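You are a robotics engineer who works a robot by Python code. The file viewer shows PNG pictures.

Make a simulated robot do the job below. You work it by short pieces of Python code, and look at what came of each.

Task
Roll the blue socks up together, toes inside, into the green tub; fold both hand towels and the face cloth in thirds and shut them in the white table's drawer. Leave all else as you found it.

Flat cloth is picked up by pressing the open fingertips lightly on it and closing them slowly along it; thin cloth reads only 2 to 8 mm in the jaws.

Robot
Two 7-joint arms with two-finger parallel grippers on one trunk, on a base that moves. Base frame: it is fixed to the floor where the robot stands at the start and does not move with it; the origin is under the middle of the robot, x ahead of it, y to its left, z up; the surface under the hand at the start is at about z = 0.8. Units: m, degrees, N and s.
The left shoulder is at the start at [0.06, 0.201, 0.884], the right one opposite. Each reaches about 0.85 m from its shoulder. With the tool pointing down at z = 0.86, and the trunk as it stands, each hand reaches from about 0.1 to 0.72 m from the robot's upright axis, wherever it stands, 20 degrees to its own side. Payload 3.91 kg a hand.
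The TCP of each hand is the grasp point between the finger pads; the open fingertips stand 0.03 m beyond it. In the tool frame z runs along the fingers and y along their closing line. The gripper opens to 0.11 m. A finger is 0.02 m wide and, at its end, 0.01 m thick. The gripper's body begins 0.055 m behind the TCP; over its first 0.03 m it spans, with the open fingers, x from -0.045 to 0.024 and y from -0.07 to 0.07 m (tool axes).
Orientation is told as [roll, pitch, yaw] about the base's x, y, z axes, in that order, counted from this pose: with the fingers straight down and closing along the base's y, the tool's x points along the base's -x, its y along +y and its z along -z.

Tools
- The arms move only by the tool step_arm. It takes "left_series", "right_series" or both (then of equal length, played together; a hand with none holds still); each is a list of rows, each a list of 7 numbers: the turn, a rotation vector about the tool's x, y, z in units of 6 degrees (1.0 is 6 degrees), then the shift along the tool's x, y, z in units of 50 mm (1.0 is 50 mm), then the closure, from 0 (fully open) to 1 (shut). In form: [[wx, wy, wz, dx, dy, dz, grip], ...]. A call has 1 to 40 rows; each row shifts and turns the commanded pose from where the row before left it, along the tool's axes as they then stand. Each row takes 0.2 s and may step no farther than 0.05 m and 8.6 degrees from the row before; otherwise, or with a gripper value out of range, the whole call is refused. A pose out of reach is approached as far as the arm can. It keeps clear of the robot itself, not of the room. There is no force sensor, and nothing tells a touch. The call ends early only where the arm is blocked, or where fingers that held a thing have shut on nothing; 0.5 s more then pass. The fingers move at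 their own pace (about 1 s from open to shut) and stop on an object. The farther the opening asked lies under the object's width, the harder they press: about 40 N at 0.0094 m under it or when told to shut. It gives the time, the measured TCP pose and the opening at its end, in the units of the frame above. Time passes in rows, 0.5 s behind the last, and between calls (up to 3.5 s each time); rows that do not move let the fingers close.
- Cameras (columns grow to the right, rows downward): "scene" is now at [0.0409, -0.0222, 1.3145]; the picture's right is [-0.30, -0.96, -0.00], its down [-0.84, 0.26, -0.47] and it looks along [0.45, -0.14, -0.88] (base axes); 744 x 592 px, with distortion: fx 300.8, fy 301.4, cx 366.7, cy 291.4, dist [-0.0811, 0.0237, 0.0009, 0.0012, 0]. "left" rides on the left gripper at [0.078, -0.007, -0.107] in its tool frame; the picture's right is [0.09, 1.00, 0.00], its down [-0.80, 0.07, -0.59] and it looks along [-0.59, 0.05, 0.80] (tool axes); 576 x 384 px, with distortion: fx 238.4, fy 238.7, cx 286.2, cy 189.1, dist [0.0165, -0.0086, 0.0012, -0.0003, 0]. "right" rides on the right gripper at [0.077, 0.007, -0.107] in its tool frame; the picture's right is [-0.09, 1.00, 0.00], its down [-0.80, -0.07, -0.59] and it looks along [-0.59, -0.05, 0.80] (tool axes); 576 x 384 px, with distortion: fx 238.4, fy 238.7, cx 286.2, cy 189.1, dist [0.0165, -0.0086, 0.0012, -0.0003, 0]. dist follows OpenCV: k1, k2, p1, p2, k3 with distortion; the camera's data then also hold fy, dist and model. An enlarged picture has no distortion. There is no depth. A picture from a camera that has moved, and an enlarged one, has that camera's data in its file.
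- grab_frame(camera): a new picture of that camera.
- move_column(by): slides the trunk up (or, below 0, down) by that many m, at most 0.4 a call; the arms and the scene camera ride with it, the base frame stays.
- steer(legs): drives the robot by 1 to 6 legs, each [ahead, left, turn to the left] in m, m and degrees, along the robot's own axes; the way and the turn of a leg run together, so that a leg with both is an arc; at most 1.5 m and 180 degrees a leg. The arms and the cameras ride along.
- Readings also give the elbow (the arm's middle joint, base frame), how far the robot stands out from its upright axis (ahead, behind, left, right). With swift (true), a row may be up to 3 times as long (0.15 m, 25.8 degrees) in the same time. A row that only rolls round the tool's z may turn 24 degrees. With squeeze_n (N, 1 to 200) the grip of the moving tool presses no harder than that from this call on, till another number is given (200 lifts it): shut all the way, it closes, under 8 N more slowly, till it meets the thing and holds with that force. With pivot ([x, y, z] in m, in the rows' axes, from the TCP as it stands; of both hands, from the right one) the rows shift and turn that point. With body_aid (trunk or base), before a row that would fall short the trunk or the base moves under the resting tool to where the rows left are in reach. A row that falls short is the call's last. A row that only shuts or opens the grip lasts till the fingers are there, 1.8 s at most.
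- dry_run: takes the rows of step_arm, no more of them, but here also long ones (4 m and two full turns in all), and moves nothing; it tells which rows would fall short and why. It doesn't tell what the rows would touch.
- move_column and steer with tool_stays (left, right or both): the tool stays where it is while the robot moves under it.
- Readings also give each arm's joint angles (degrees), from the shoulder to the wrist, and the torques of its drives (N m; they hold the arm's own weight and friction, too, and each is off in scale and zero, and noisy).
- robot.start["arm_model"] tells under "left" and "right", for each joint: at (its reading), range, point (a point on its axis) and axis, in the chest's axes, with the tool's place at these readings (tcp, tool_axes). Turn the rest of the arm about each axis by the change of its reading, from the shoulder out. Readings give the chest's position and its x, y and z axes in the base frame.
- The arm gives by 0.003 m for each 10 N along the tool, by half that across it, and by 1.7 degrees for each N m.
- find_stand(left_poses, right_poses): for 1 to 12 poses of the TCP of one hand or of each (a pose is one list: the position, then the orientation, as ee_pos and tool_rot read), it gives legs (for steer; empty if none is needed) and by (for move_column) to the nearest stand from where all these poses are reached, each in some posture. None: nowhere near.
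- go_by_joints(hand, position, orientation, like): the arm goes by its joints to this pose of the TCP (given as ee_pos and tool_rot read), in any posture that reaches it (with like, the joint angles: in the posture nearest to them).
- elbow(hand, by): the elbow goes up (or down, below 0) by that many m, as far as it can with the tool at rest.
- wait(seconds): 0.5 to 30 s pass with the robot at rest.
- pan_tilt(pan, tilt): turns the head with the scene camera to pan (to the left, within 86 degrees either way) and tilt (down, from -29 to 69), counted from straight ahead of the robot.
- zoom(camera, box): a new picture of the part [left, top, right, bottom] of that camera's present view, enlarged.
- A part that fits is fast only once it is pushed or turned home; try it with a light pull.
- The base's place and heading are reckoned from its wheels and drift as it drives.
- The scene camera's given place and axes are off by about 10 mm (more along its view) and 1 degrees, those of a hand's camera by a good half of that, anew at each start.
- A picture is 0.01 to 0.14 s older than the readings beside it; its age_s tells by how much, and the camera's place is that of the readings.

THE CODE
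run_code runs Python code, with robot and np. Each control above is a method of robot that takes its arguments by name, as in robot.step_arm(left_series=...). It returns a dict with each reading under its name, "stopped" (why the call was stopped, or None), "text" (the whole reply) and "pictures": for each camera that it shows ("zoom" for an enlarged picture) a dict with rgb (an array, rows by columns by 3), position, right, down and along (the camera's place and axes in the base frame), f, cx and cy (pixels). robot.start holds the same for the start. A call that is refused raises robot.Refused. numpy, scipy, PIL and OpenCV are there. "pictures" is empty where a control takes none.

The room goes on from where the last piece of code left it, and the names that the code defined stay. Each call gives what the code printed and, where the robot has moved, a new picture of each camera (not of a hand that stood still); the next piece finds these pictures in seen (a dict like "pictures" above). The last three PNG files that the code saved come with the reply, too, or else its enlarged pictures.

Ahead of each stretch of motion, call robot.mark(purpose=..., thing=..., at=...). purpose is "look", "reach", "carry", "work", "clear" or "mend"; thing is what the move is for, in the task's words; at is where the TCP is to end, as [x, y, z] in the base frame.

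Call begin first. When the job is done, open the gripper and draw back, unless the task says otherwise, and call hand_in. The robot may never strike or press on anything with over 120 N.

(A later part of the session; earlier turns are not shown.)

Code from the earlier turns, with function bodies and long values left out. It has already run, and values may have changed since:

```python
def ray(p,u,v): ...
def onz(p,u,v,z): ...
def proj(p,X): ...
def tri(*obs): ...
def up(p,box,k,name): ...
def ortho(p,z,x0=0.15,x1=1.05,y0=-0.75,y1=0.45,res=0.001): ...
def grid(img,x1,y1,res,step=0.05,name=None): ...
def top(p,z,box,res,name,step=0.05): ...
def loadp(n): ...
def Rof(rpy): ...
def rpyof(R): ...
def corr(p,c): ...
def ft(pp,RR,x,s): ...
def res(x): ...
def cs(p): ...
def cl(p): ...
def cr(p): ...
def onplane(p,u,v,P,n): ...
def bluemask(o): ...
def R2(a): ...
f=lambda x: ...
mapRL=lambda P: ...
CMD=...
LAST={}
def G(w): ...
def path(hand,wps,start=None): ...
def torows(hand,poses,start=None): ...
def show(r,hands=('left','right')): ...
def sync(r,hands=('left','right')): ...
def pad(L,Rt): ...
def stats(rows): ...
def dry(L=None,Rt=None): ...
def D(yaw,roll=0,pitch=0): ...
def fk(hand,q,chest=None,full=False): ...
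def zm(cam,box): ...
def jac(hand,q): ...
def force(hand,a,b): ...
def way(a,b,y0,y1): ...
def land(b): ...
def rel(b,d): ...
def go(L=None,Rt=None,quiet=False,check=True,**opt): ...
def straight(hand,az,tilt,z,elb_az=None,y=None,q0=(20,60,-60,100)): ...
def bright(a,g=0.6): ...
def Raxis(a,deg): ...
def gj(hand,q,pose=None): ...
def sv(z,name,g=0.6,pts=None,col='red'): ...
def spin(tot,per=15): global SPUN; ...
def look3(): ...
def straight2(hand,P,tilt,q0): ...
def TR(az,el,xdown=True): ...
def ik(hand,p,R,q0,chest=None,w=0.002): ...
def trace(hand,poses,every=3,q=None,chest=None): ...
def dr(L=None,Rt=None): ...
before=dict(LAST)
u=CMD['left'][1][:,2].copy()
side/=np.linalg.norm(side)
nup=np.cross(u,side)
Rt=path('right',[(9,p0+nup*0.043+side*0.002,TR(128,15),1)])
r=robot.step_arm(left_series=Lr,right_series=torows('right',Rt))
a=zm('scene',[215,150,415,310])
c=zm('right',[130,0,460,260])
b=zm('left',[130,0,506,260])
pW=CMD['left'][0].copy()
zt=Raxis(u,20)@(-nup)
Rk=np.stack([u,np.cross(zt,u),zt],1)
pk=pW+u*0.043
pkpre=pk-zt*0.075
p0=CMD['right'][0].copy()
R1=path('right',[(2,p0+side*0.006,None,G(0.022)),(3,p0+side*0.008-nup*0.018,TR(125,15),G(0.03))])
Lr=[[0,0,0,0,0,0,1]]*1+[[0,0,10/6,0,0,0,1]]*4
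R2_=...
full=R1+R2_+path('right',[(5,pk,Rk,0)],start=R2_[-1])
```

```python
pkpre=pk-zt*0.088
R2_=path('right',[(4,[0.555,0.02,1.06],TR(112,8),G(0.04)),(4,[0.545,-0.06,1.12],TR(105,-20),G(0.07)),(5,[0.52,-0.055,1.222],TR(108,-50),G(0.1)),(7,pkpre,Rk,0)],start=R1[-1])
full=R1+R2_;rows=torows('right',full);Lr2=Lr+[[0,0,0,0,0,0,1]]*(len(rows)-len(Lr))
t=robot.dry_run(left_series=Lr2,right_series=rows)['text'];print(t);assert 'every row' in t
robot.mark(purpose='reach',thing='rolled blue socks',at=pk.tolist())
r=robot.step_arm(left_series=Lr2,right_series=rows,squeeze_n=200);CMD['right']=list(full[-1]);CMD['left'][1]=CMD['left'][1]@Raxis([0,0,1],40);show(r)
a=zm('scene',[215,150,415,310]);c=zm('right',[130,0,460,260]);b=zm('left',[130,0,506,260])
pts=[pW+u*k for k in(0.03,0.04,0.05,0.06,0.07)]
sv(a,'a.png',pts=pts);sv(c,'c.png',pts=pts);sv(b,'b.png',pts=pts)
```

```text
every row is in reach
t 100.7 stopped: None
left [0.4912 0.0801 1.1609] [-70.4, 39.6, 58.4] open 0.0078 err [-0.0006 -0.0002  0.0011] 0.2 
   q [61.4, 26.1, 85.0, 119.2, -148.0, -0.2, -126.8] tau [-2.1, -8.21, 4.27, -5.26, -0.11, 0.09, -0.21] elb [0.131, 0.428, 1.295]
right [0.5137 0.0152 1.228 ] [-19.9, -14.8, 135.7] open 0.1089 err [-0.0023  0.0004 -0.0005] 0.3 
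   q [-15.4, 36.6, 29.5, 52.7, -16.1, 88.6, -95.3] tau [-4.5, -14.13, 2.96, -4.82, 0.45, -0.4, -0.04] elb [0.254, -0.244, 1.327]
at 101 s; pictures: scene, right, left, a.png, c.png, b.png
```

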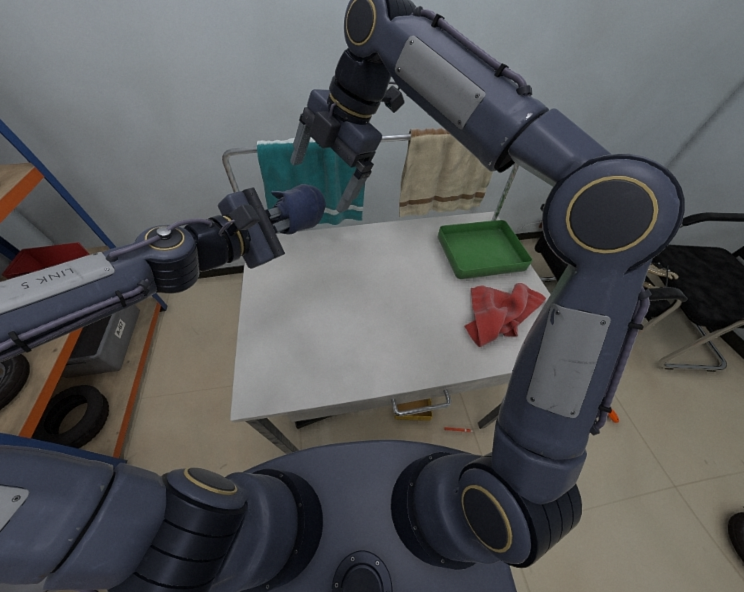

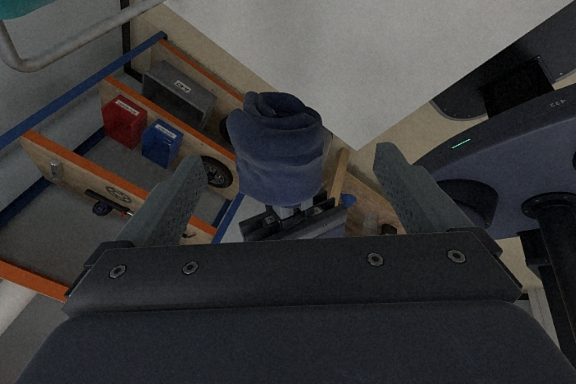

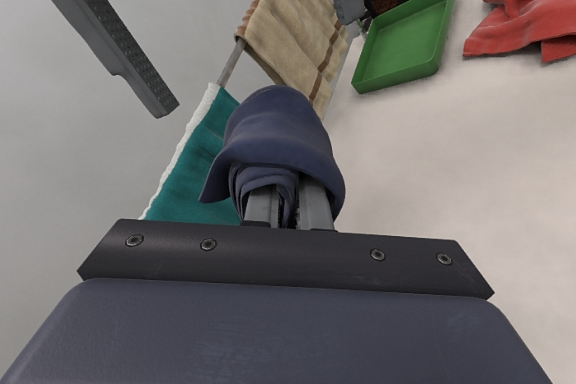

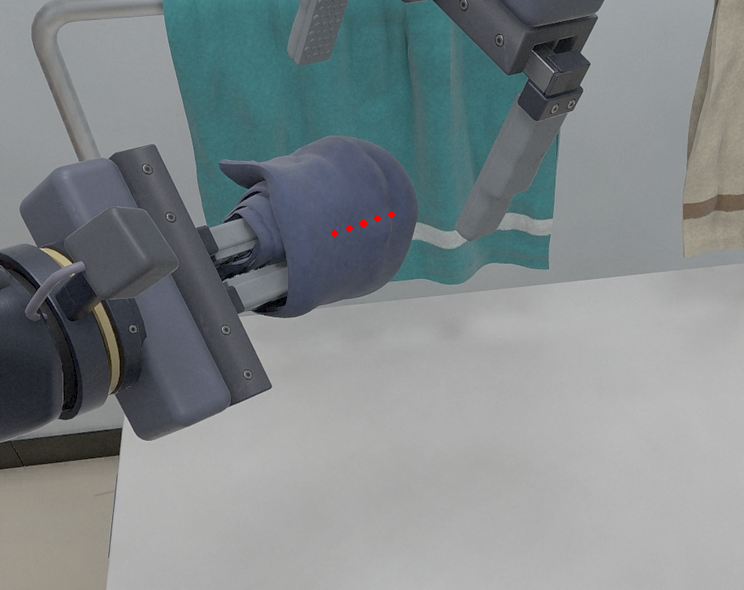

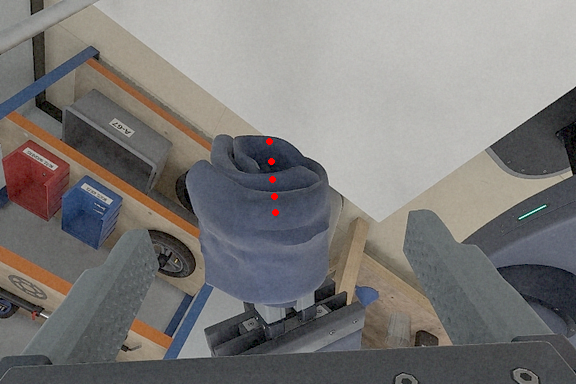

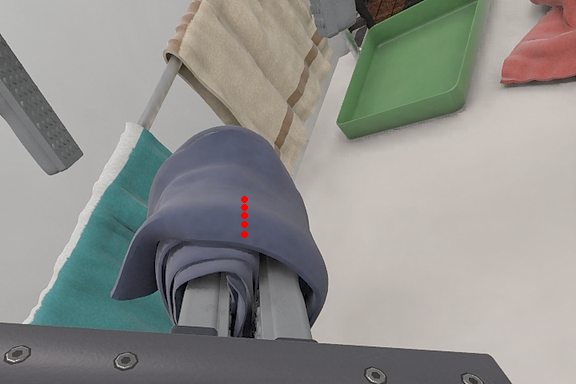

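```python
pk=pW+u*0.045-side*0.001
full=path('right',[(7,pk-zt*0.004,Rk,0)]);rows=torows('right',full);Lr2=[[0,0,-12/6,0,0,0,1]]*5+[[0,0,0,0,0,0,1]]*2
t=robot.dry_run(left_series=Lr2,right_series=rows)['text'];print(t);assert 'every row' in t
robot.mark(purpose='reach',thing='rolled blue socks',at=pk.tolist())
r=robot.step_arm(left_series=Lr2,right_series=rows);CMD['right']=list(full[-1]);CMD['left'][1]=CMD['left'][1]@Raxis([0,0,1],-60)
r=go(None,path('right',[(6,None,None,0.85),(1,None,None,1.0)]),squeeze_n=15);show(r,['left'])
a=zm('scene',[215,150,415,310]);c=zm('right',[130,20,460,280]);b=zm('left',[130,0,506,260])
sv(a,'a.png');sv(c,'c.png');sv(b,'b.png')
```

```text
every row is in reach
t 112.3 stopped: None
right [0.5227 0.0458 1.1506] [-20.0, -14.5, 135.3] open 0.0283 err [ 0.0007 -0.0018 -0.0011] 0.8 
   q [-14.3, 39.5, 28.4, 63.6, -17.4, 74.9, -93.8] tau [-8.39, -14.14, 5.68, -3.12, 1.65, 0.6, -0.18] elb [0.269, -0.241, 1.317]
t 112.3 stopped: None
left [0.4893 0.0807 1.1601] [36.2, 71.3, 173.2] open 0.0078 err [-0.0025  0.0004  0.0003] 0.3 
   q [62.0, 25.7, 85.3, 119.5, -117.5, -0.5, -97.2] tau [-0.9, -8.43, 3.7, -7.03, 0.11, 0.23, -0.03] elb [0.129, 0.428, 1.296]
at 112 s; pictures: scene, right, left, a.png, c.png, b.png
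```

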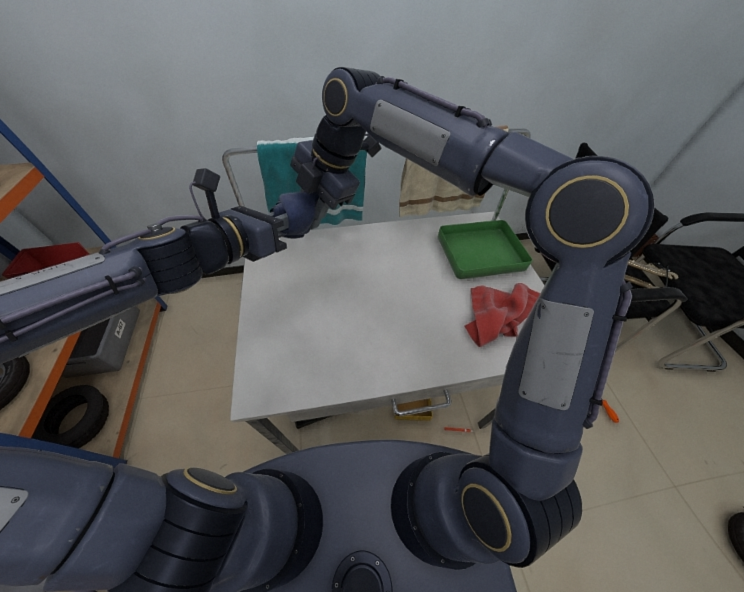

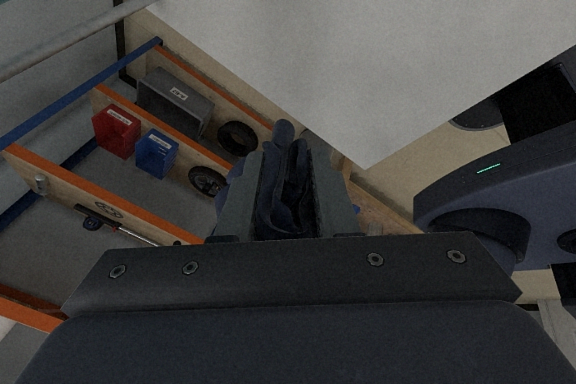

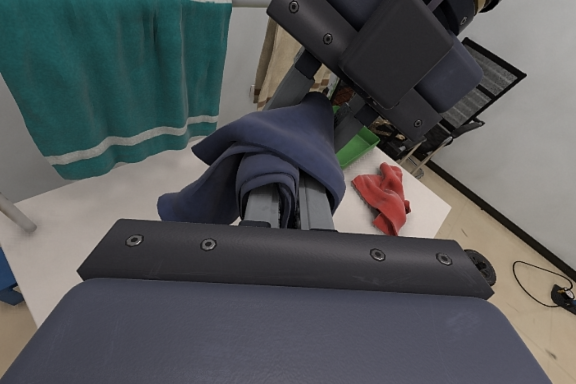

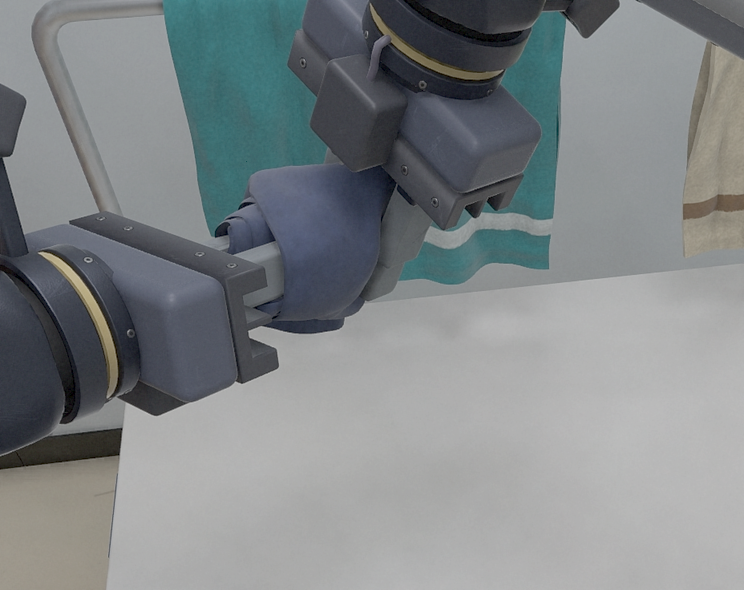

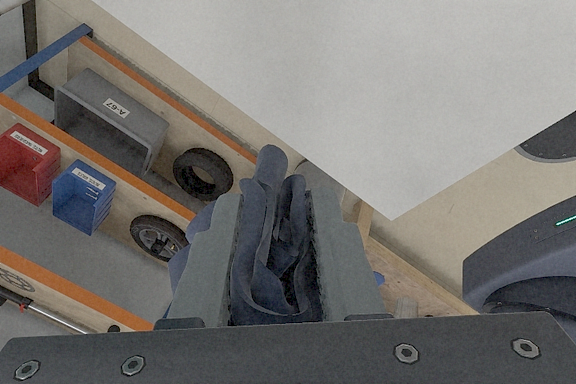

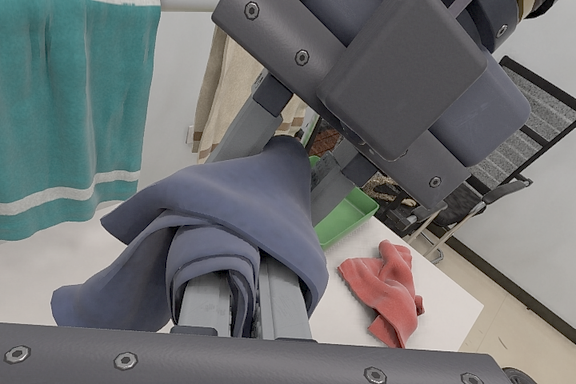

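```python
robot.mark(purpose='work',thing='rolled blue socks (off the left fingers)',at=(CMD['right'][0]+u*0.09).tolist())
gl=G(0.0135);p0=CMD['right'][0].copy();before=dict(LAST)
full=path('right',[(2,p0,Rk,1),(6,p0+u*0.028,Rk,1)]);rows=torows('right',full);Lr2=[[0,0,0,0,0,0,gl]]*8
r=robot.step_arm(left_series=Lr2,right_series=rows);CMD['right']=list(full[-1]);CMD['left'][2]=gl;show(r)
print(force('right',before,r))
a=zm('scene',[215,150,415,310]);c=zm('right',[130,20,460,280]);b=zm('left',[130,0,506,260])
sv(a,'a.png');sv(c,'c.png');sv(b,'b.png')
```

```text
t 114.8 stopped: None
left [0.4917 0.0802 1.1604] [36.2, 71.2, 173.3] open 0.0137 err [-0.0001 -0.0001  0.0006] 0.2 
   q [61.2, 25.5, 84.4, 119.1, -117.4, -0.8, -97.1] tau [-1.62, -7.76, 4.51, -5.08, -0.03, -0.39, -0.16] elb [0.13, 0.426, 1.297]
right [0.54   0.0293 1.144 ] [-19.8, -14.8, 135.8] open 0.0067 err [-0.0014  0.0005 -0.0005] 0.3 
   q [-12.2, 41.1, 28.3, 61.0, -17.2, 76.3, -97.2] tau [-5.4, -15.5, 3.21, -4.69, 0.33, -0.16, -0.07] elb [0.277, -0.245, 1.31]
[-5.2  4.5 -0.8]
at 115 s; pictures: scene, right, left, a.png, c.png, b.png
```

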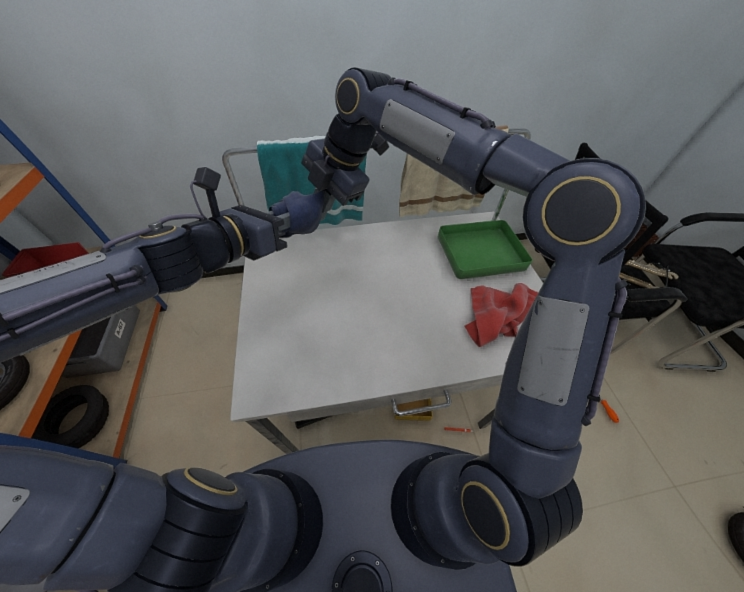

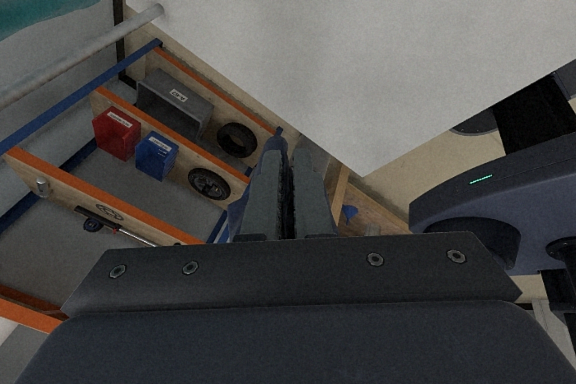

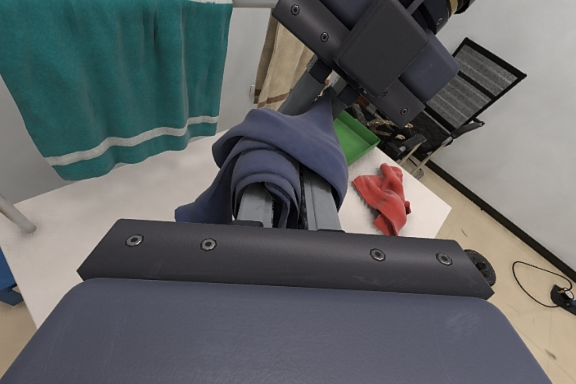

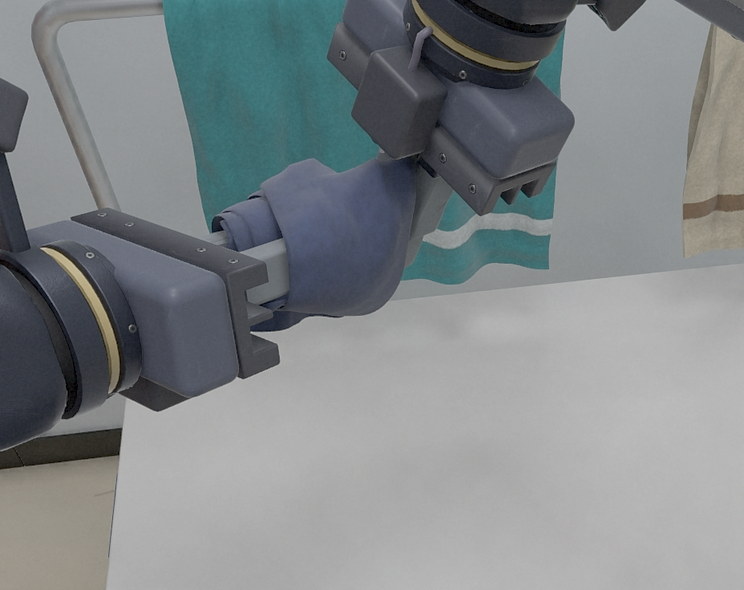

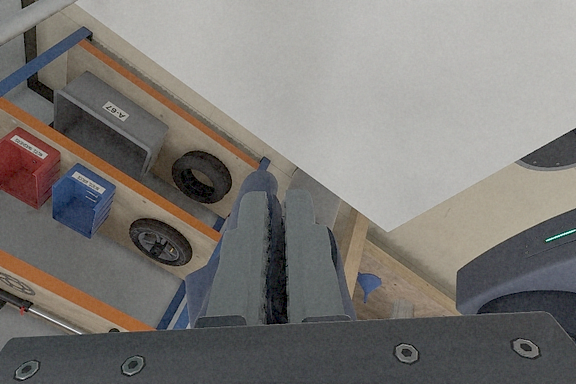

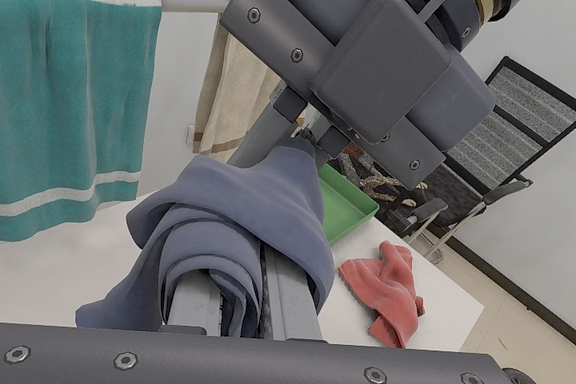

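```python
Rl_=CMD['left'][1];xl,yl=Rl_[:,0],Rl_[:,1];print(xl@nup,yl@side)
def Rs_(beta,Rl_):
    yl=Rl_[:,1]*np.sign(Rl_[:,1]@side);z=np.cos(np.radians(beta))*yl-np.sin(np.radians(beta))*u;x=np.cos(np.radians(beta))*u+np.sin(np.radians(beta))*yl
    return np.stack([x,np.cross(z,x),z],1)
RS=Rs_(22,Rl_);print(RS,rpyof(RS))
yS=yl*np.sign(yl@side)
# tip centre 0.018 past the axis, trailing tip corner at axial -0.052
tipS=pW+u*(-0.052+0.01*np.cos(np.radians(22)))+yS*0.020;pStrip=tipS-0.03*RS[:,2]
pSpre=pStrip-yS*0.075
zmid=Raxis(u,55)@(-nup);Rmid=np.stack([u,np.cross(zmid,u),zmid],1)
A1=path('right',[(4,pk-zt*0.004+u*0.004,Rk,1)]);A1+=path('right',[(3,None,Rk,G(0.1))],start=A1[-1])
A2=path('right',[(4,pk-zt*0.07+u*0.008,Rk,G(0.1)),(5,pW+u*0.025-zmid*0.095,Rmid,G(0.07)),(6,pSpre,RS,G(0.027))],start=A1[-1])
full=A1+A2;trace('right',full+path('right',[(4,pStrip,RS,None)],start=full[-1]),2);dr(None,full+path('right',[(4,pStrip,RS,None)],start=full[-1]))
```

```text
0.9809421273247665 -0.9809421273247667
[[ 0.8847 -0.318   0.3409]
 [-0.3474  0.0382  0.9369]
 [-0.311  -0.9473 -0.0767]] [-85.3697 -18.1193 158.5612]
2 [0.533 0.037 1.148] [-13.  41.  28.  62. -17.  76. -96.] 0.0 [ 0.28 -0.24  1.31]
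4 [0.525 0.045 1.151] [-14.  40.  29.  63. -17.  76. -95.] 0.0 [ 0.27 -0.24  1.31]
6 [0.525 0.045 1.151] [-14.  40.  29.  63. -17.  76. -95.] 0.0 [ 0.27 -0.24  1.31]
8 [0.525 0.036 1.172] [-14.  39.  29.  60. -17.  79. -95.] 0.0 [ 0.27 -0.24  1.32]
10 [0.524 0.02  1.204] [-14.  38.  29.  55. -16.  85. -96.] 0.0 [ 0.26 -0.24  1.32]
12 [0.518 0.01  1.209] [-10.  32.  31.  64. -13.  75. -97.] 0.0 [ 0.24 -0.27  1.33]
14 [0.492 0.002 1.208] [  -0.   20.   34.   84.   -5.   53. -101.] 0.0 [ 0.18 -0.31  1.35]
16 [ 0.465 -0.002  1.206] [   9.   10.   39.  102.   10.   32. -113.] 0.0 [ 0.12 -0.32  1.36]
18 [0.447 0.003 1.201] [  25.    9.   51.  109.   39.   26. -144.] 0.0 [ 0.11 -0.34  1.36]
20 [0.43  0.018 1.194] [  41.   17.   71.  116.   60.   20. -172.] 0.0 [ 0.14 -0.37  1.33]
22 [0.416 0.04  1.184] [  45.   44.   87.  120.   43.    2. -172.] 0.0 [ 0.23 -0.44  1.23]
24 [0.441 0.068 1.176] [  36.   48.   81.  115.   40.    0. -172.] 0.0 [ 0.26 -0.42  1.22]
26 [0.465 0.096 1.169] [  28.   52.   76.  110.   37.   -1. -172.] 0.0 [ 0.29 -0.39  1.21]
R (26, np.float64(0.0232), np.float64(7.0)) every row is in reach
at 118 s; pictures: scene
```

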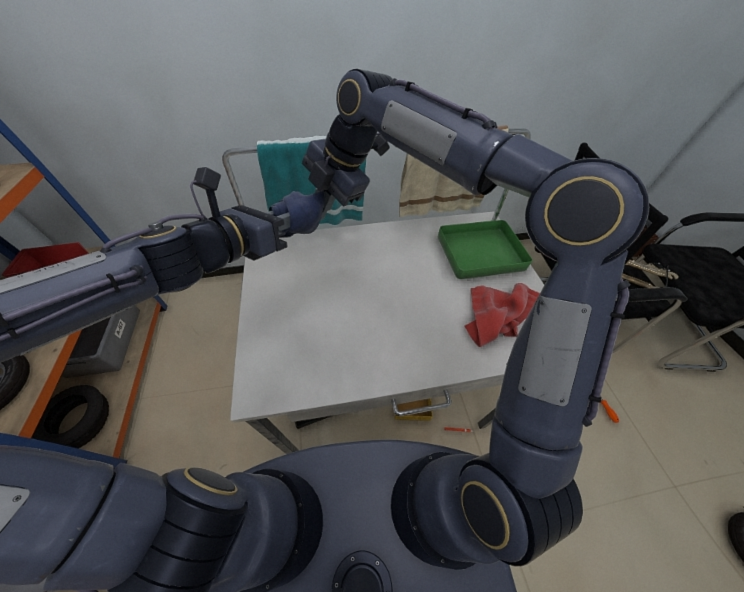

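```python
Rl2=CMD['left'][1]@Raxis([0,0,1],-25)
RS=Rs_(22,Rl2);yS=Rl2[:,1]*np.sign(Rl2[:,1]@side);print(yS,np.degrees(np.arccos(-yS@nup)))
tipS=pW+u*(-0.052+0.01*np.cos(np.radians(22)))+yS*0.020;pStrip=tipS-0.03*RS[:,2]
pSpre=pStrip-yS*0.068
A2=path('right',[(4,pk-zt*0.075+u*0.008,Rk,G(0.1)),(7,pSpre,RS,G(0.028))],start=A1[-1])
full=A1+A2;trace('right',full+path('right',[(4,pStrip,RS,None)],start=full[-1]),2);dr(None,full+path('right',[(4,pStrip,RS,None)],start=full[-1]))
for p,R,g in A2:
    o=[]
    for s in(-1,1):
        t=p+R@np.array([0,s*(1-g)*0.055,0.03])-pW;o+=[t@u,np.hypot(t@side,t@nup)]
    print(np.array(o).round(3))
```

```text
[ 0.4524  0.6855 -0.5704] 53.796157608452894
2 [0.533 0.037 1.148] [-13.  41.  28.  62. -17.  76. -96.] 0.0 [ 0.28 -0.24  1.31]
4 [0.525 0.045 1.151] [-14.  40.  29.  63. -17.  76. -95.] 0.0 [ 0.27 -0.24  1.31]
6 [0.525 0.045 1.151] [-14.  40.  29.  63. -17.  76. -95.] 0.0 [ 0.27 -0.24  1.31]
8 [0.525 0.033 1.173] [-14.  39.  29.  60. -16.  79. -96.] 0.0 [ 0.27 -0.24  1.32]
10 [0.524 0.015 1.208] [-14.  38.  29.  54. -16.  86. -97.] 0.0 [ 0.26 -0.24  1.32]
12 [0.52  0.013 1.214] [-10.  35.  31.  59. -12.  80. -99.] 0.0 [ 0.25 -0.26  1.33]
14 [0.503 0.017 1.214] [  -1.   29.   37.   72.   -3.   67. -105.] 0.0 [ 0.23 -0.3   1.33]
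16 [0.473 0.028 1.213] [   8.   24.   44.   85.    9.   53. -114.] 0.0 [ 0.2  -0.32  1.34]
18 [0.436 0.05  1.211] [  19.   22.   55.   98.   23.   39. -127.] 0.0 [ 0.18 -0.35  1.34]
20 [0.451 0.073 1.192] [  13.   27.   51.   97.   20.   35. -126.] 0.0 [ 0.21 -0.34  1.33]
22 [0.466 0.096 1.172] [   9.   32.   48.   95.   17.   32. -126.] 0.0 [ 0.24 -0.32  1.31]
R (22, np.float64(0.0253), np.float64(5.74)) every row is in reach
[0.051 0.049 0.051 0.051]
[0.053 0.054 0.053 0.056]
[0.053 0.063 0.053 0.064]
[0.053 0.067 0.053 0.068]
[0.048 0.066 0.05  0.061]
[0.041 0.064 0.043 0.057]
[0.03  0.061 0.032 0.054]
[0.016 0.058 0.018 0.052]
[-0.     0.055  0.001  0.052]
[-0.02   0.052 -0.02   0.051]
[-0.043  0.05  -0.043  0.05 ]
at 122 s; pictures: scene
```

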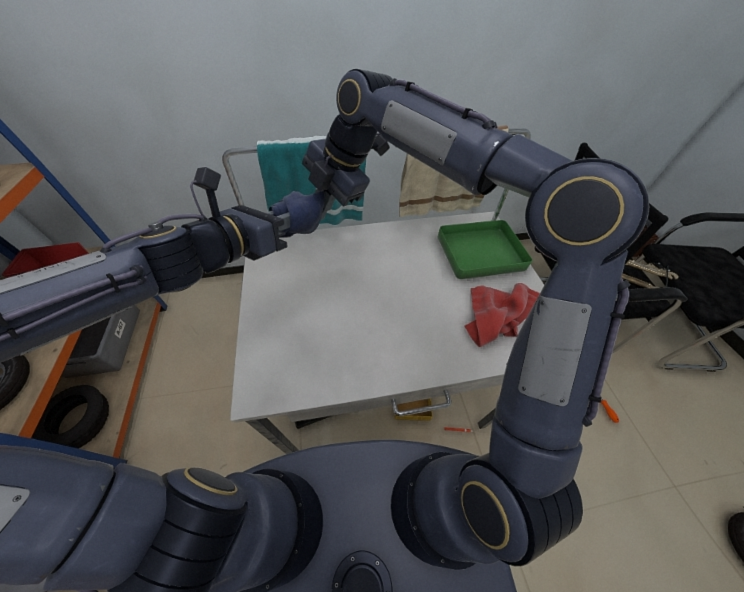

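```python
A2=path('right',[(4,pk-zt*0.078+u*0.008,Rk,G(0.1)),(7,pSpre+u*0.003,RS,G(0.028))],start=A1[-1])
full=A1+A2;rows=torows('right',full)
Lr2=[[0,0,0,0,0,0,gl]]*11+[[0,0,-5/6,0,0,0,gl]]*5+[[0,0,0,0,0,0,gl]]*2
robot.mark(purpose='mend',thing='rolled blue socks (off the left fingers)',at=pStrip.tolist())
r=robot.step_arm(left_series=Lr2,right_series=rows);CMD['right']=list(full[-1]);CMD['left'][1]=Rl2;show(r)
a=zm('scene',[215,150,375,280]);c=zm('right',[160,60,430,260]);b=zm('left',[150,60,450,260])
sv(a,'a.png');sv(c,'c.png');sv(b,'b.png')
```

```text
t 127.5 stopped: None
left [0.4913 0.0799 1.1605] [65.3, 51.4, -154.2] open 0.014 err [-0.0005 -0.0004  0.0007] 0.4 
   q [61.0, 24.5, 83.5, 119.1, -102.6, -1.8, -86.7] tau [-1.88, -7.84, 4.4, -5.25, -0.03, -0.65, -0.15] elb [0.128, 0.422, 1.301]
right [0.4357 0.0478 1.2095] [-61.3, -26.6, 155.6] open 0.0762 err [-0.0021  0.0003 -0.0009] 0.5 
   q [19.4, 21.1, 54.5, 98.7, 23.9, 38.9, -128.3] tau [-3.3, -9.63, 4.19, -5.06, 0.71, -0.45, -0.12] elb [0.175, -0.348, 1.336]
at 128 s; pictures: scene, right, left, a.png, c.png, b.png
```

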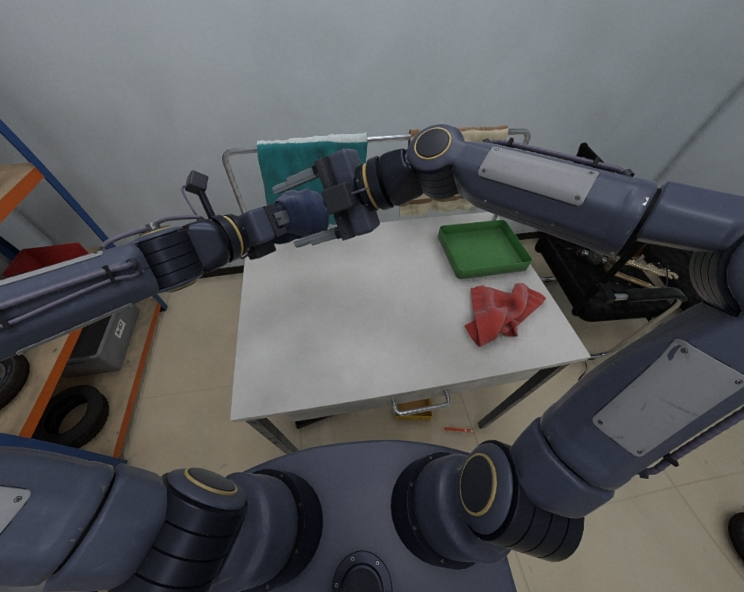

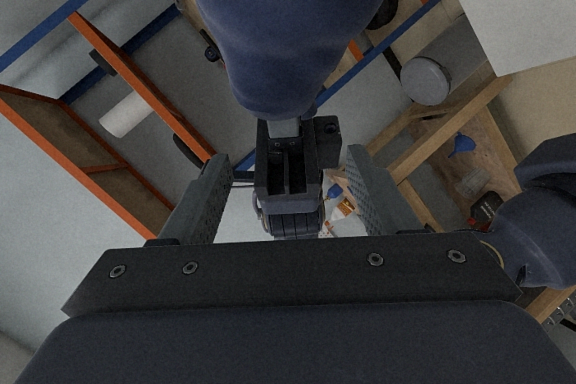

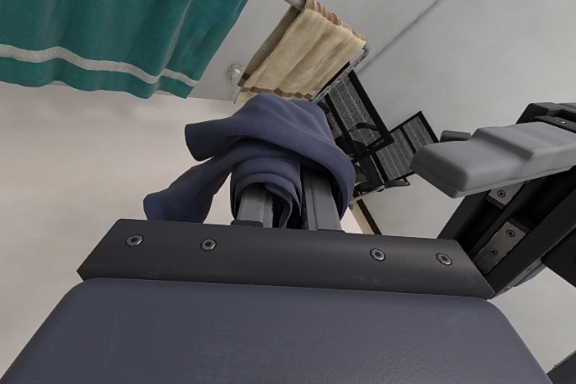

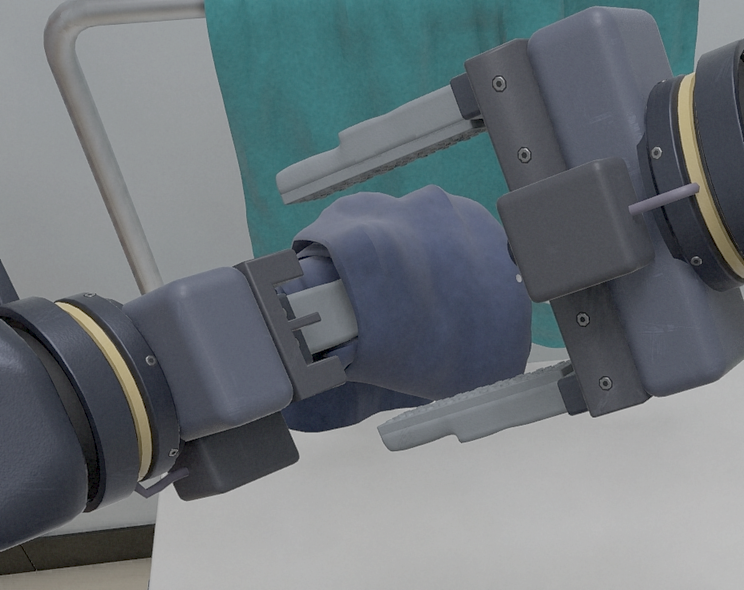

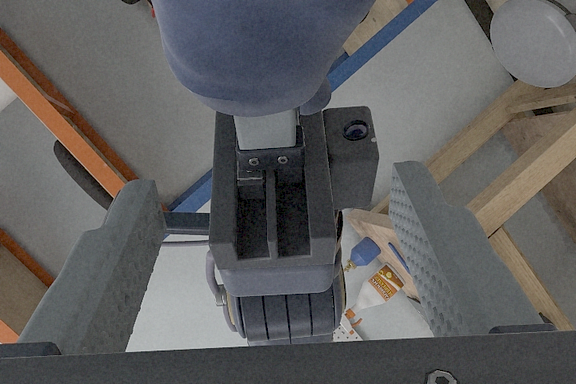

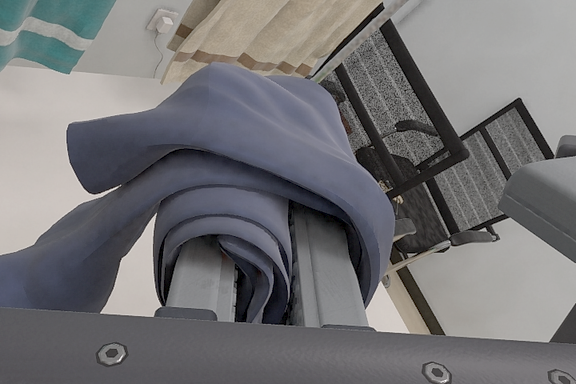

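```python
a=zm('scene',[215,150,375,280]);c=zm('right',[160,60,430,260]);b=zm('left',[150,100,500,290])
pts=[pW+u*k+Rl2[:,0]*s*0.01+yS*(-0.022) for k in(-0.055,-0.045,-0.035,-0.025) for s in(-1,1)]
sv(a,'a.png');sv(c,'c.png',pts=pts);sv(b,'b.png',pts=[pW+u*k+Rl2[:,0]*0.01+yS*s*0.015 for k in(-0.045,-0.035,-0.025) for s in(-1,1)])
```

```text
at 130 s; pictures: a.png, c.png, b.png
```

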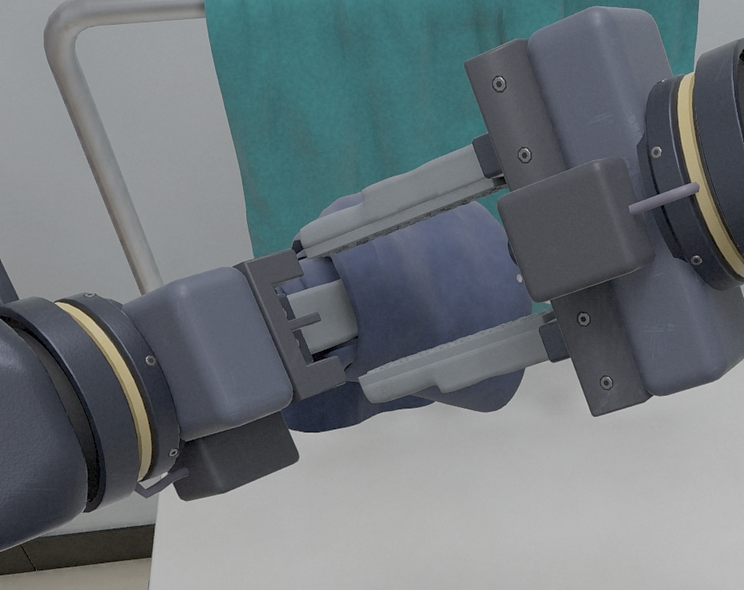

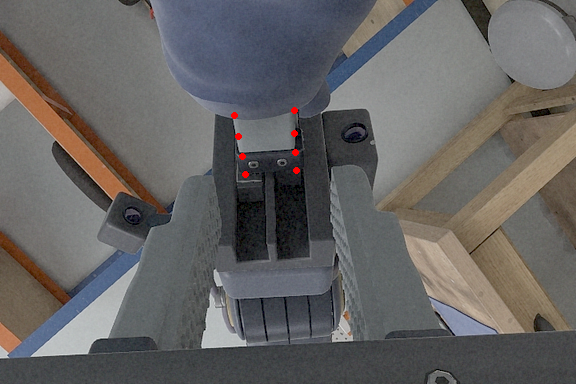

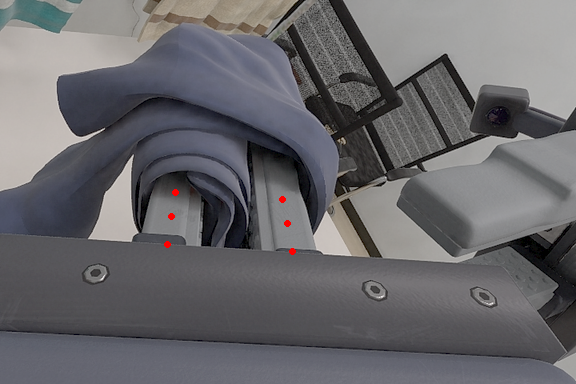

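```python
RS=Rs_(12,Rl2);xS=Rl2[:,0]
off=np.array(r['right_ee_pos'])-CMD['right'][0];offl=np.array(r['left_ee_pos'])-pW;corr_=offl-off;print(corr_)
tipS=pW+u*(-0.0525+0.0098)+yS*0.018+corr_;pStrip=tipS-0.03*RS[:,2]
gs=G(0.0255)
A=path('right',[(3,pStrip-yS*0.05+u*0.001,RS,gs),(5,pStrip,RS,gs)])
before=dict(LAST)
r=go(None,A,squeeze_n=200);print(force('right',before,r))
a=zm('scene',[215,150,375,280]);c=zm('right',[160,60,430,260]);b=zm('left',[150,100,500,290])
sv(a,'a.png');sv(c,'c.png');sv(b,'b.png')
```

```text
[ 0.0016 -0.0007  0.0016]
t 132.8 stopped: None
right [0.4596 0.0967 1.1757] [-56.9, -21.5, 146.0] open 0.026 err [-0.0034  0.0003 -0.0017] 0.4 
   q [-0.1, 24.9, 40.7, 98.2, 7.4, 25.8, -110.8] tau [-4.05, -10.53, 3.69, -6.9, 0.3, -1.5, -0.14] elb [0.202, -0.306, 1.342]
[-3.3 -2.  -2.4]
at 133 s; pictures: scene, right, a.png, c.png, b.png
```

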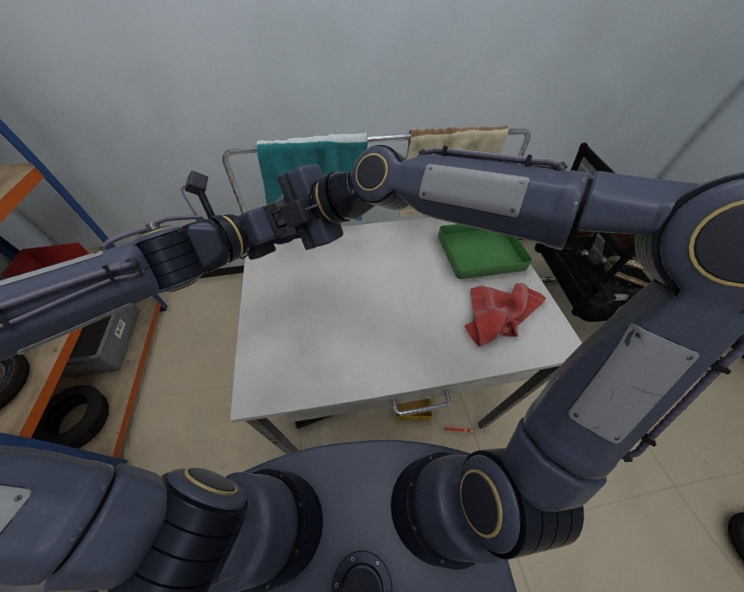

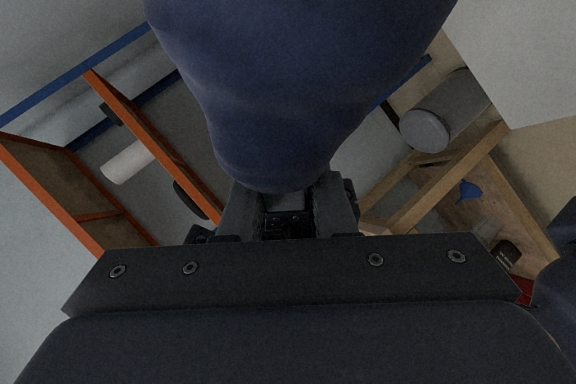

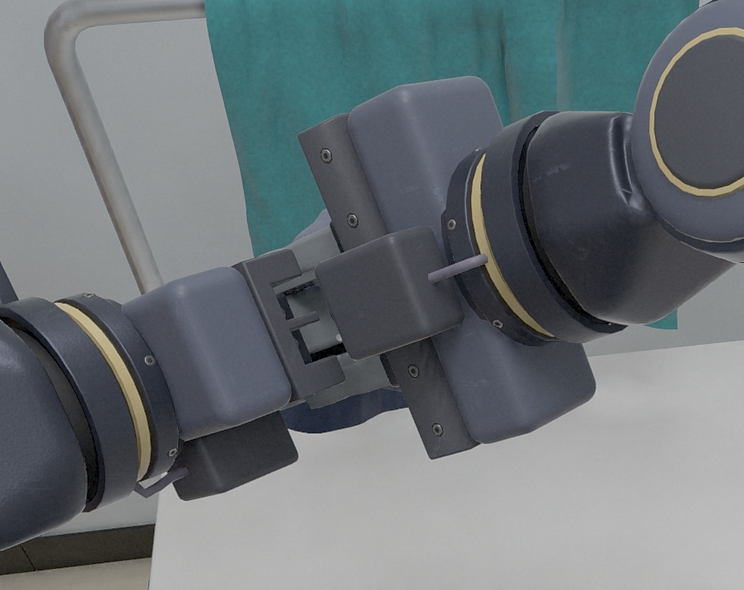

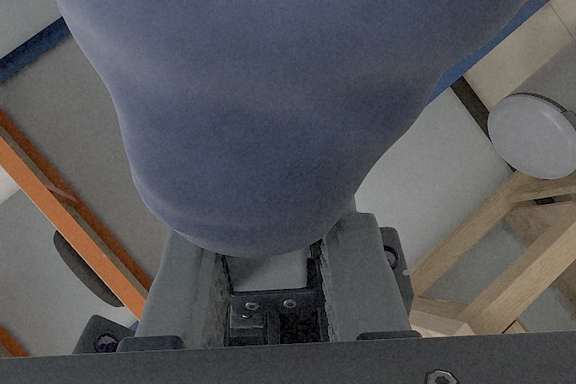

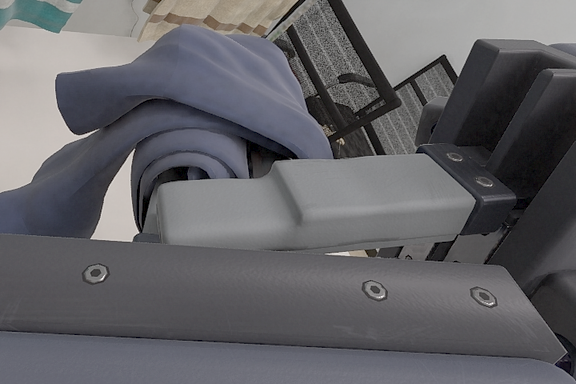

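```python
robot.mark(purpose='work',thing='rolled blue socks (off the left fingers)',at=(pStrip+u*0.042).tolist())
A=path('right',[(4,pStrip+u*0.016+yS*0.002,RS,gs),(6,pStrip+u*0.042+yS*0.008,RS,gs)])
r=go(None,A);print(force('right',before,r))
a=zm('scene',[215,150,375,280]);c=zm('right',[100,0,480,260]);b=zm('left',[150,60,500,290])
sv(a,'a.png');sv(c,'c.png');sv(b,'b.png')
```

```text
t 135.3 stopped: None
right [0.4863 0.0777 1.1643] [-57.3, -21.8, 147.0] open 0.0274 err [-0.0094  0.0041  0.0024] 0.7 
   q [5.6, 28.5, 43.3, 95.5, 8.1, 28.1, -116.7] tau [3.86, -8.96, -3.61, -8.54, -1.04, -2.96, -0.12] elb [0.22, -0.318, 1.328]
[-15.3   6.2   4.7]
at 135 s; pictures: scene, right, left, a.png, c.png, b.png
```

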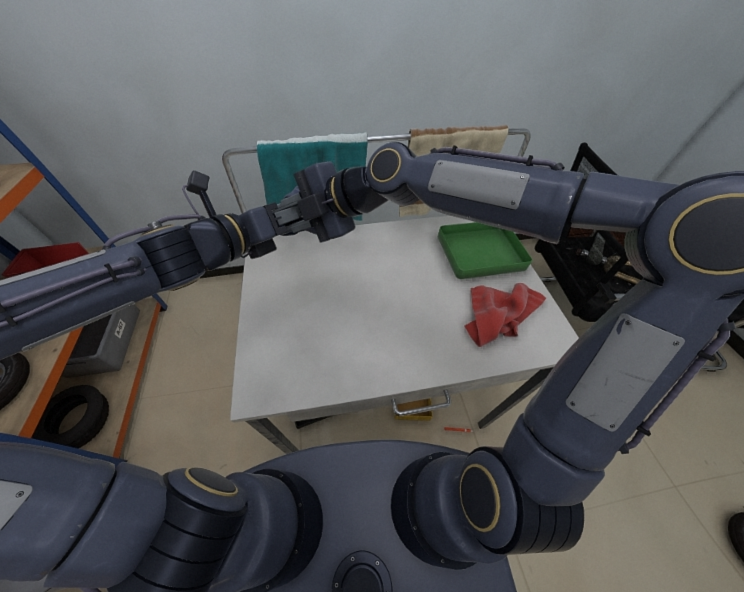

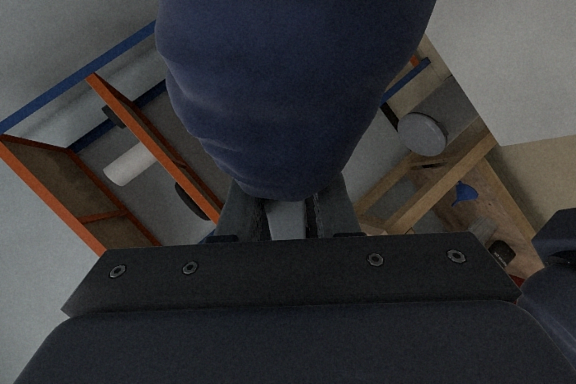

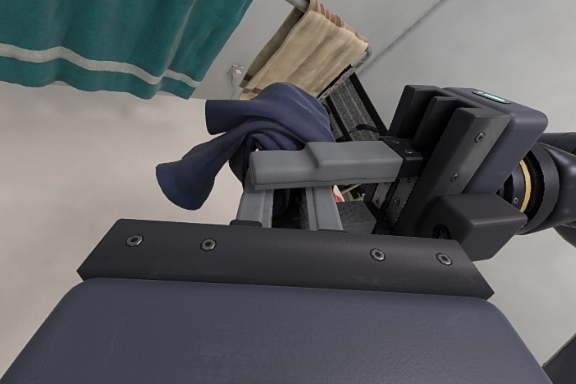

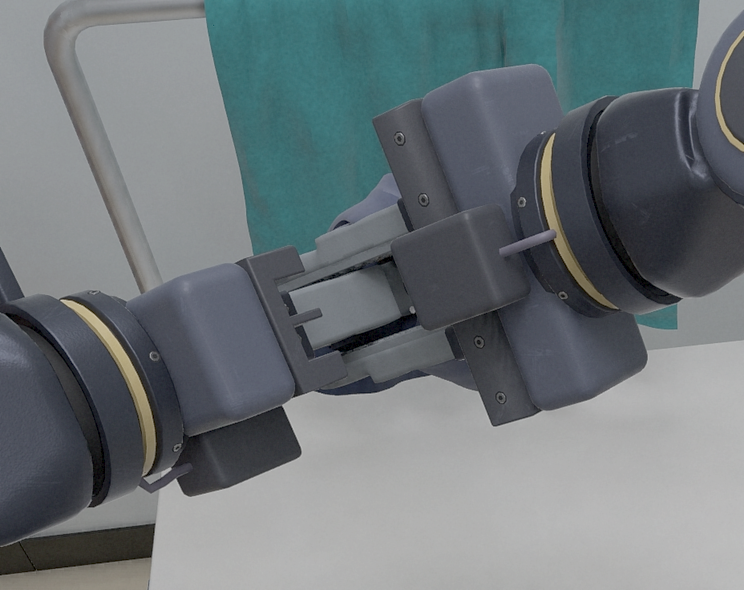

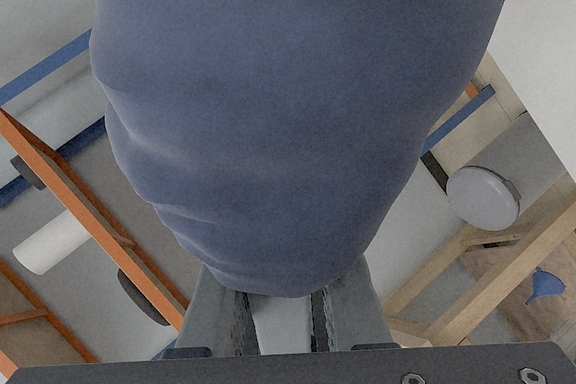

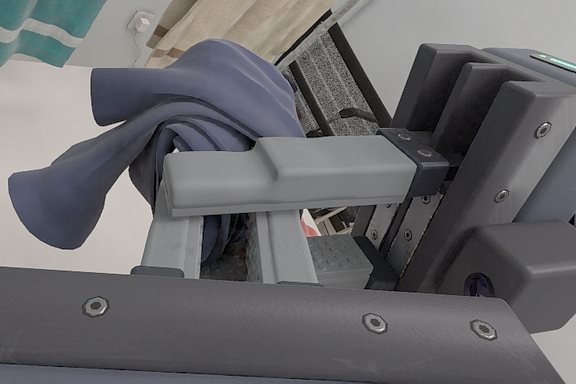

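```python
R0s=Rs_(0,Rl2);pk2=pW+u*0.056+corr_
pc_=CMD['right'][0].copy()
A=path('right',[(2,pc_-u*0.012,RS,G(0.04)),(4,pc_-u*0.008-yS*0.07,RS,G(0.07)),(5,pk2-yS*0.085,R0s,0)])
rows=torows('right',A);Lr2=[[0,0,0,0,0,0,1]]*len(rows)
t=robot.dry_run(left_series=Lr2,right_series=rows)['text'];assert 'every row' in t,t
robot.mark(purpose='reach',thing='rolled blue socks',at=pk2.tolist())
r=robot.step_arm(left_series=Lr2,right_series=rows);CMD['right']=list(A[-1]);CMD['left'][2]=1;show(r)
a=zm('scene',[215,150,375,280]);c=zm('right',[150,20,440,240]);b=zm('left',[150,60,450,260])
pts=[pW+u*k for k in(0,0.03,0.045,0.065,0.09)]
sv(a,'a.png',pts=pts);sv(c,'c.png',pts=pts);sv(b,'b.png',pts=pts)
```

```text
t 141.3 stopped: None
left [0.4915 0.0799 1.1607] [65.8, 51.2, -153.7] open 0.0081 err [-0.0003 -0.0004  0.0009] 0.3 
   q [61.2, 25.6, 84.4, 119.1, -102.4, -0.8, -87.2] tau [-1.88, -8.53, 4.24, -5.12, -0.04, -0.74, -0.16] elb [0.13, 0.426, 1.296]
right [ 0.4918 -0.0165  1.1947] [-54.1, -14.8, 136.0] open 0.11 err [-0.0019 -0.0001 -0.0007] 0.4 
   q [14.4, 14.6, 42.6, 98.1, 6.1, 33.4, -114.0] tau [-3.66, -10.19, 3.16, -5.39, 0.33, -0.79, -0.03] elb [0.142, -0.333, 1.354]
at 141 s; pictures: scene, right, left, a.png, c.png, b.png
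```

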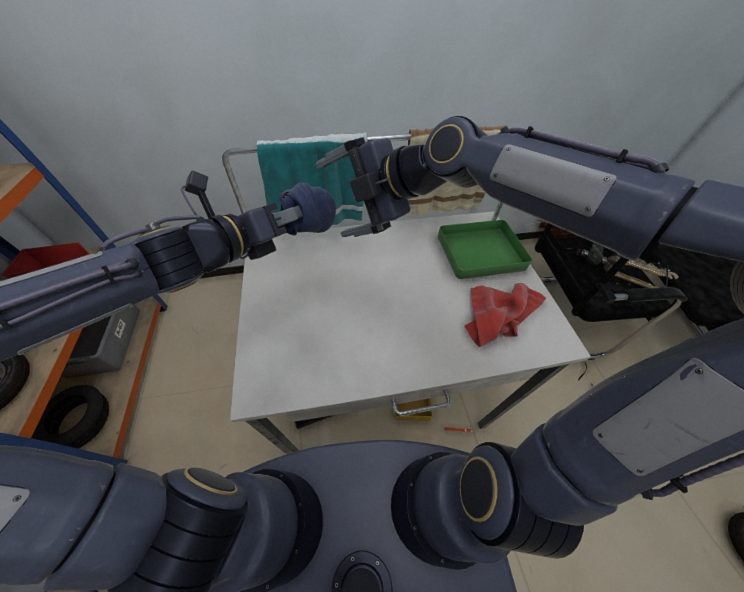

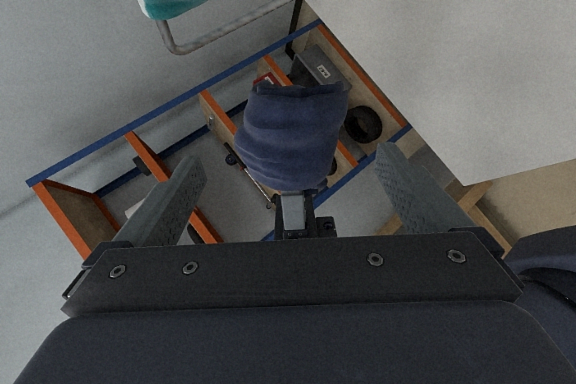

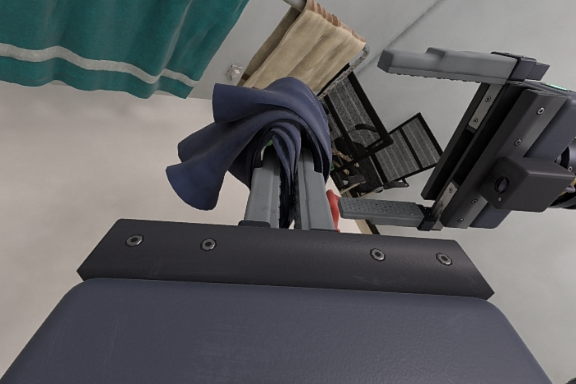

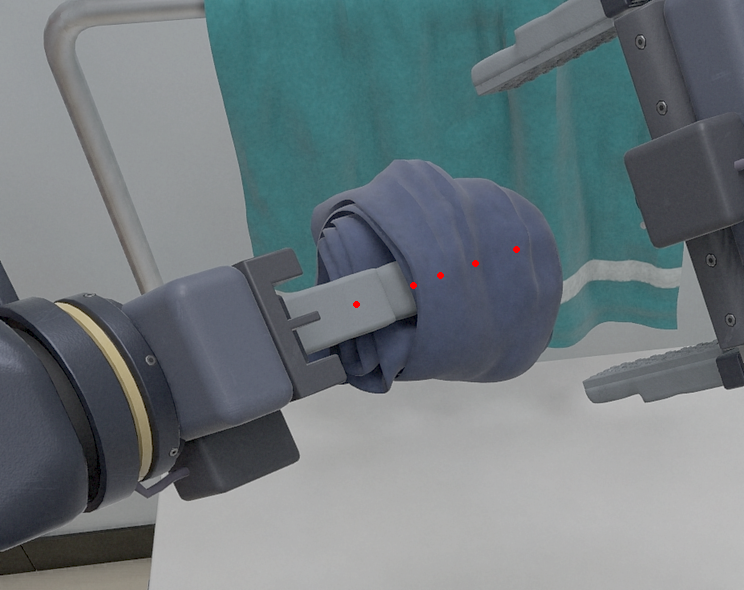

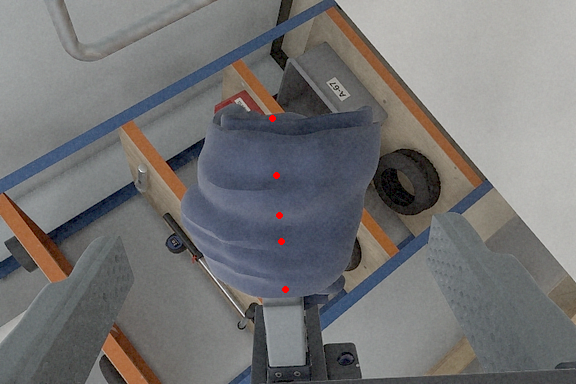

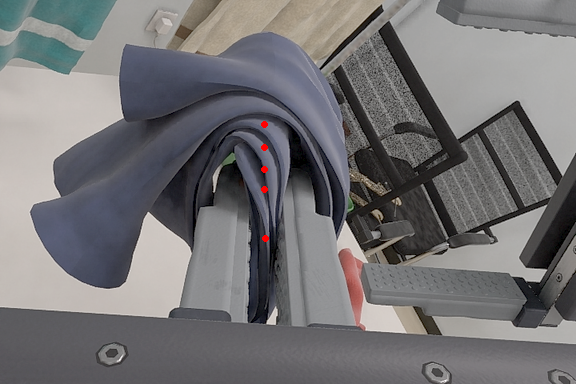

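```python
pk2=pW+u*0.053+corr_+yS*0.004
A=path('right',[(6,pk2,R0s,0)])
r=go(None,A,quiet=True)
r=go(None,path('right',[(1,None,None,1.0),(1,None,None,1.0),(1,None,None,1.0)]),squeeze_n=10,check=False)
a=zm('scene',[215,150,375,280]);c=zm('right',[130,20,460,280]);b=zm('left',[150,60,450,260])
sv(a,'a.png');sv(c,'c.png');sv(b,'b.png')
```

```text
t 151.9 stopped: None
right [0.5307 0.047  1.1447] [-53.8, -14.7, 135.9] open 0.0288 err [-0.0012  0.0003 -0.0007] 0.4 
   q [-0.5, 27.4, 33.0, 94.2, -6.3, 24.1, -103.6] tau [-4.72, -12.61, 4.93, -4.64, 0.44, -0.64, -0.14] elb [0.216, -0.303, 1.336]
at 152 s; pictures: scene, right, a.png, c.png, b.png
```

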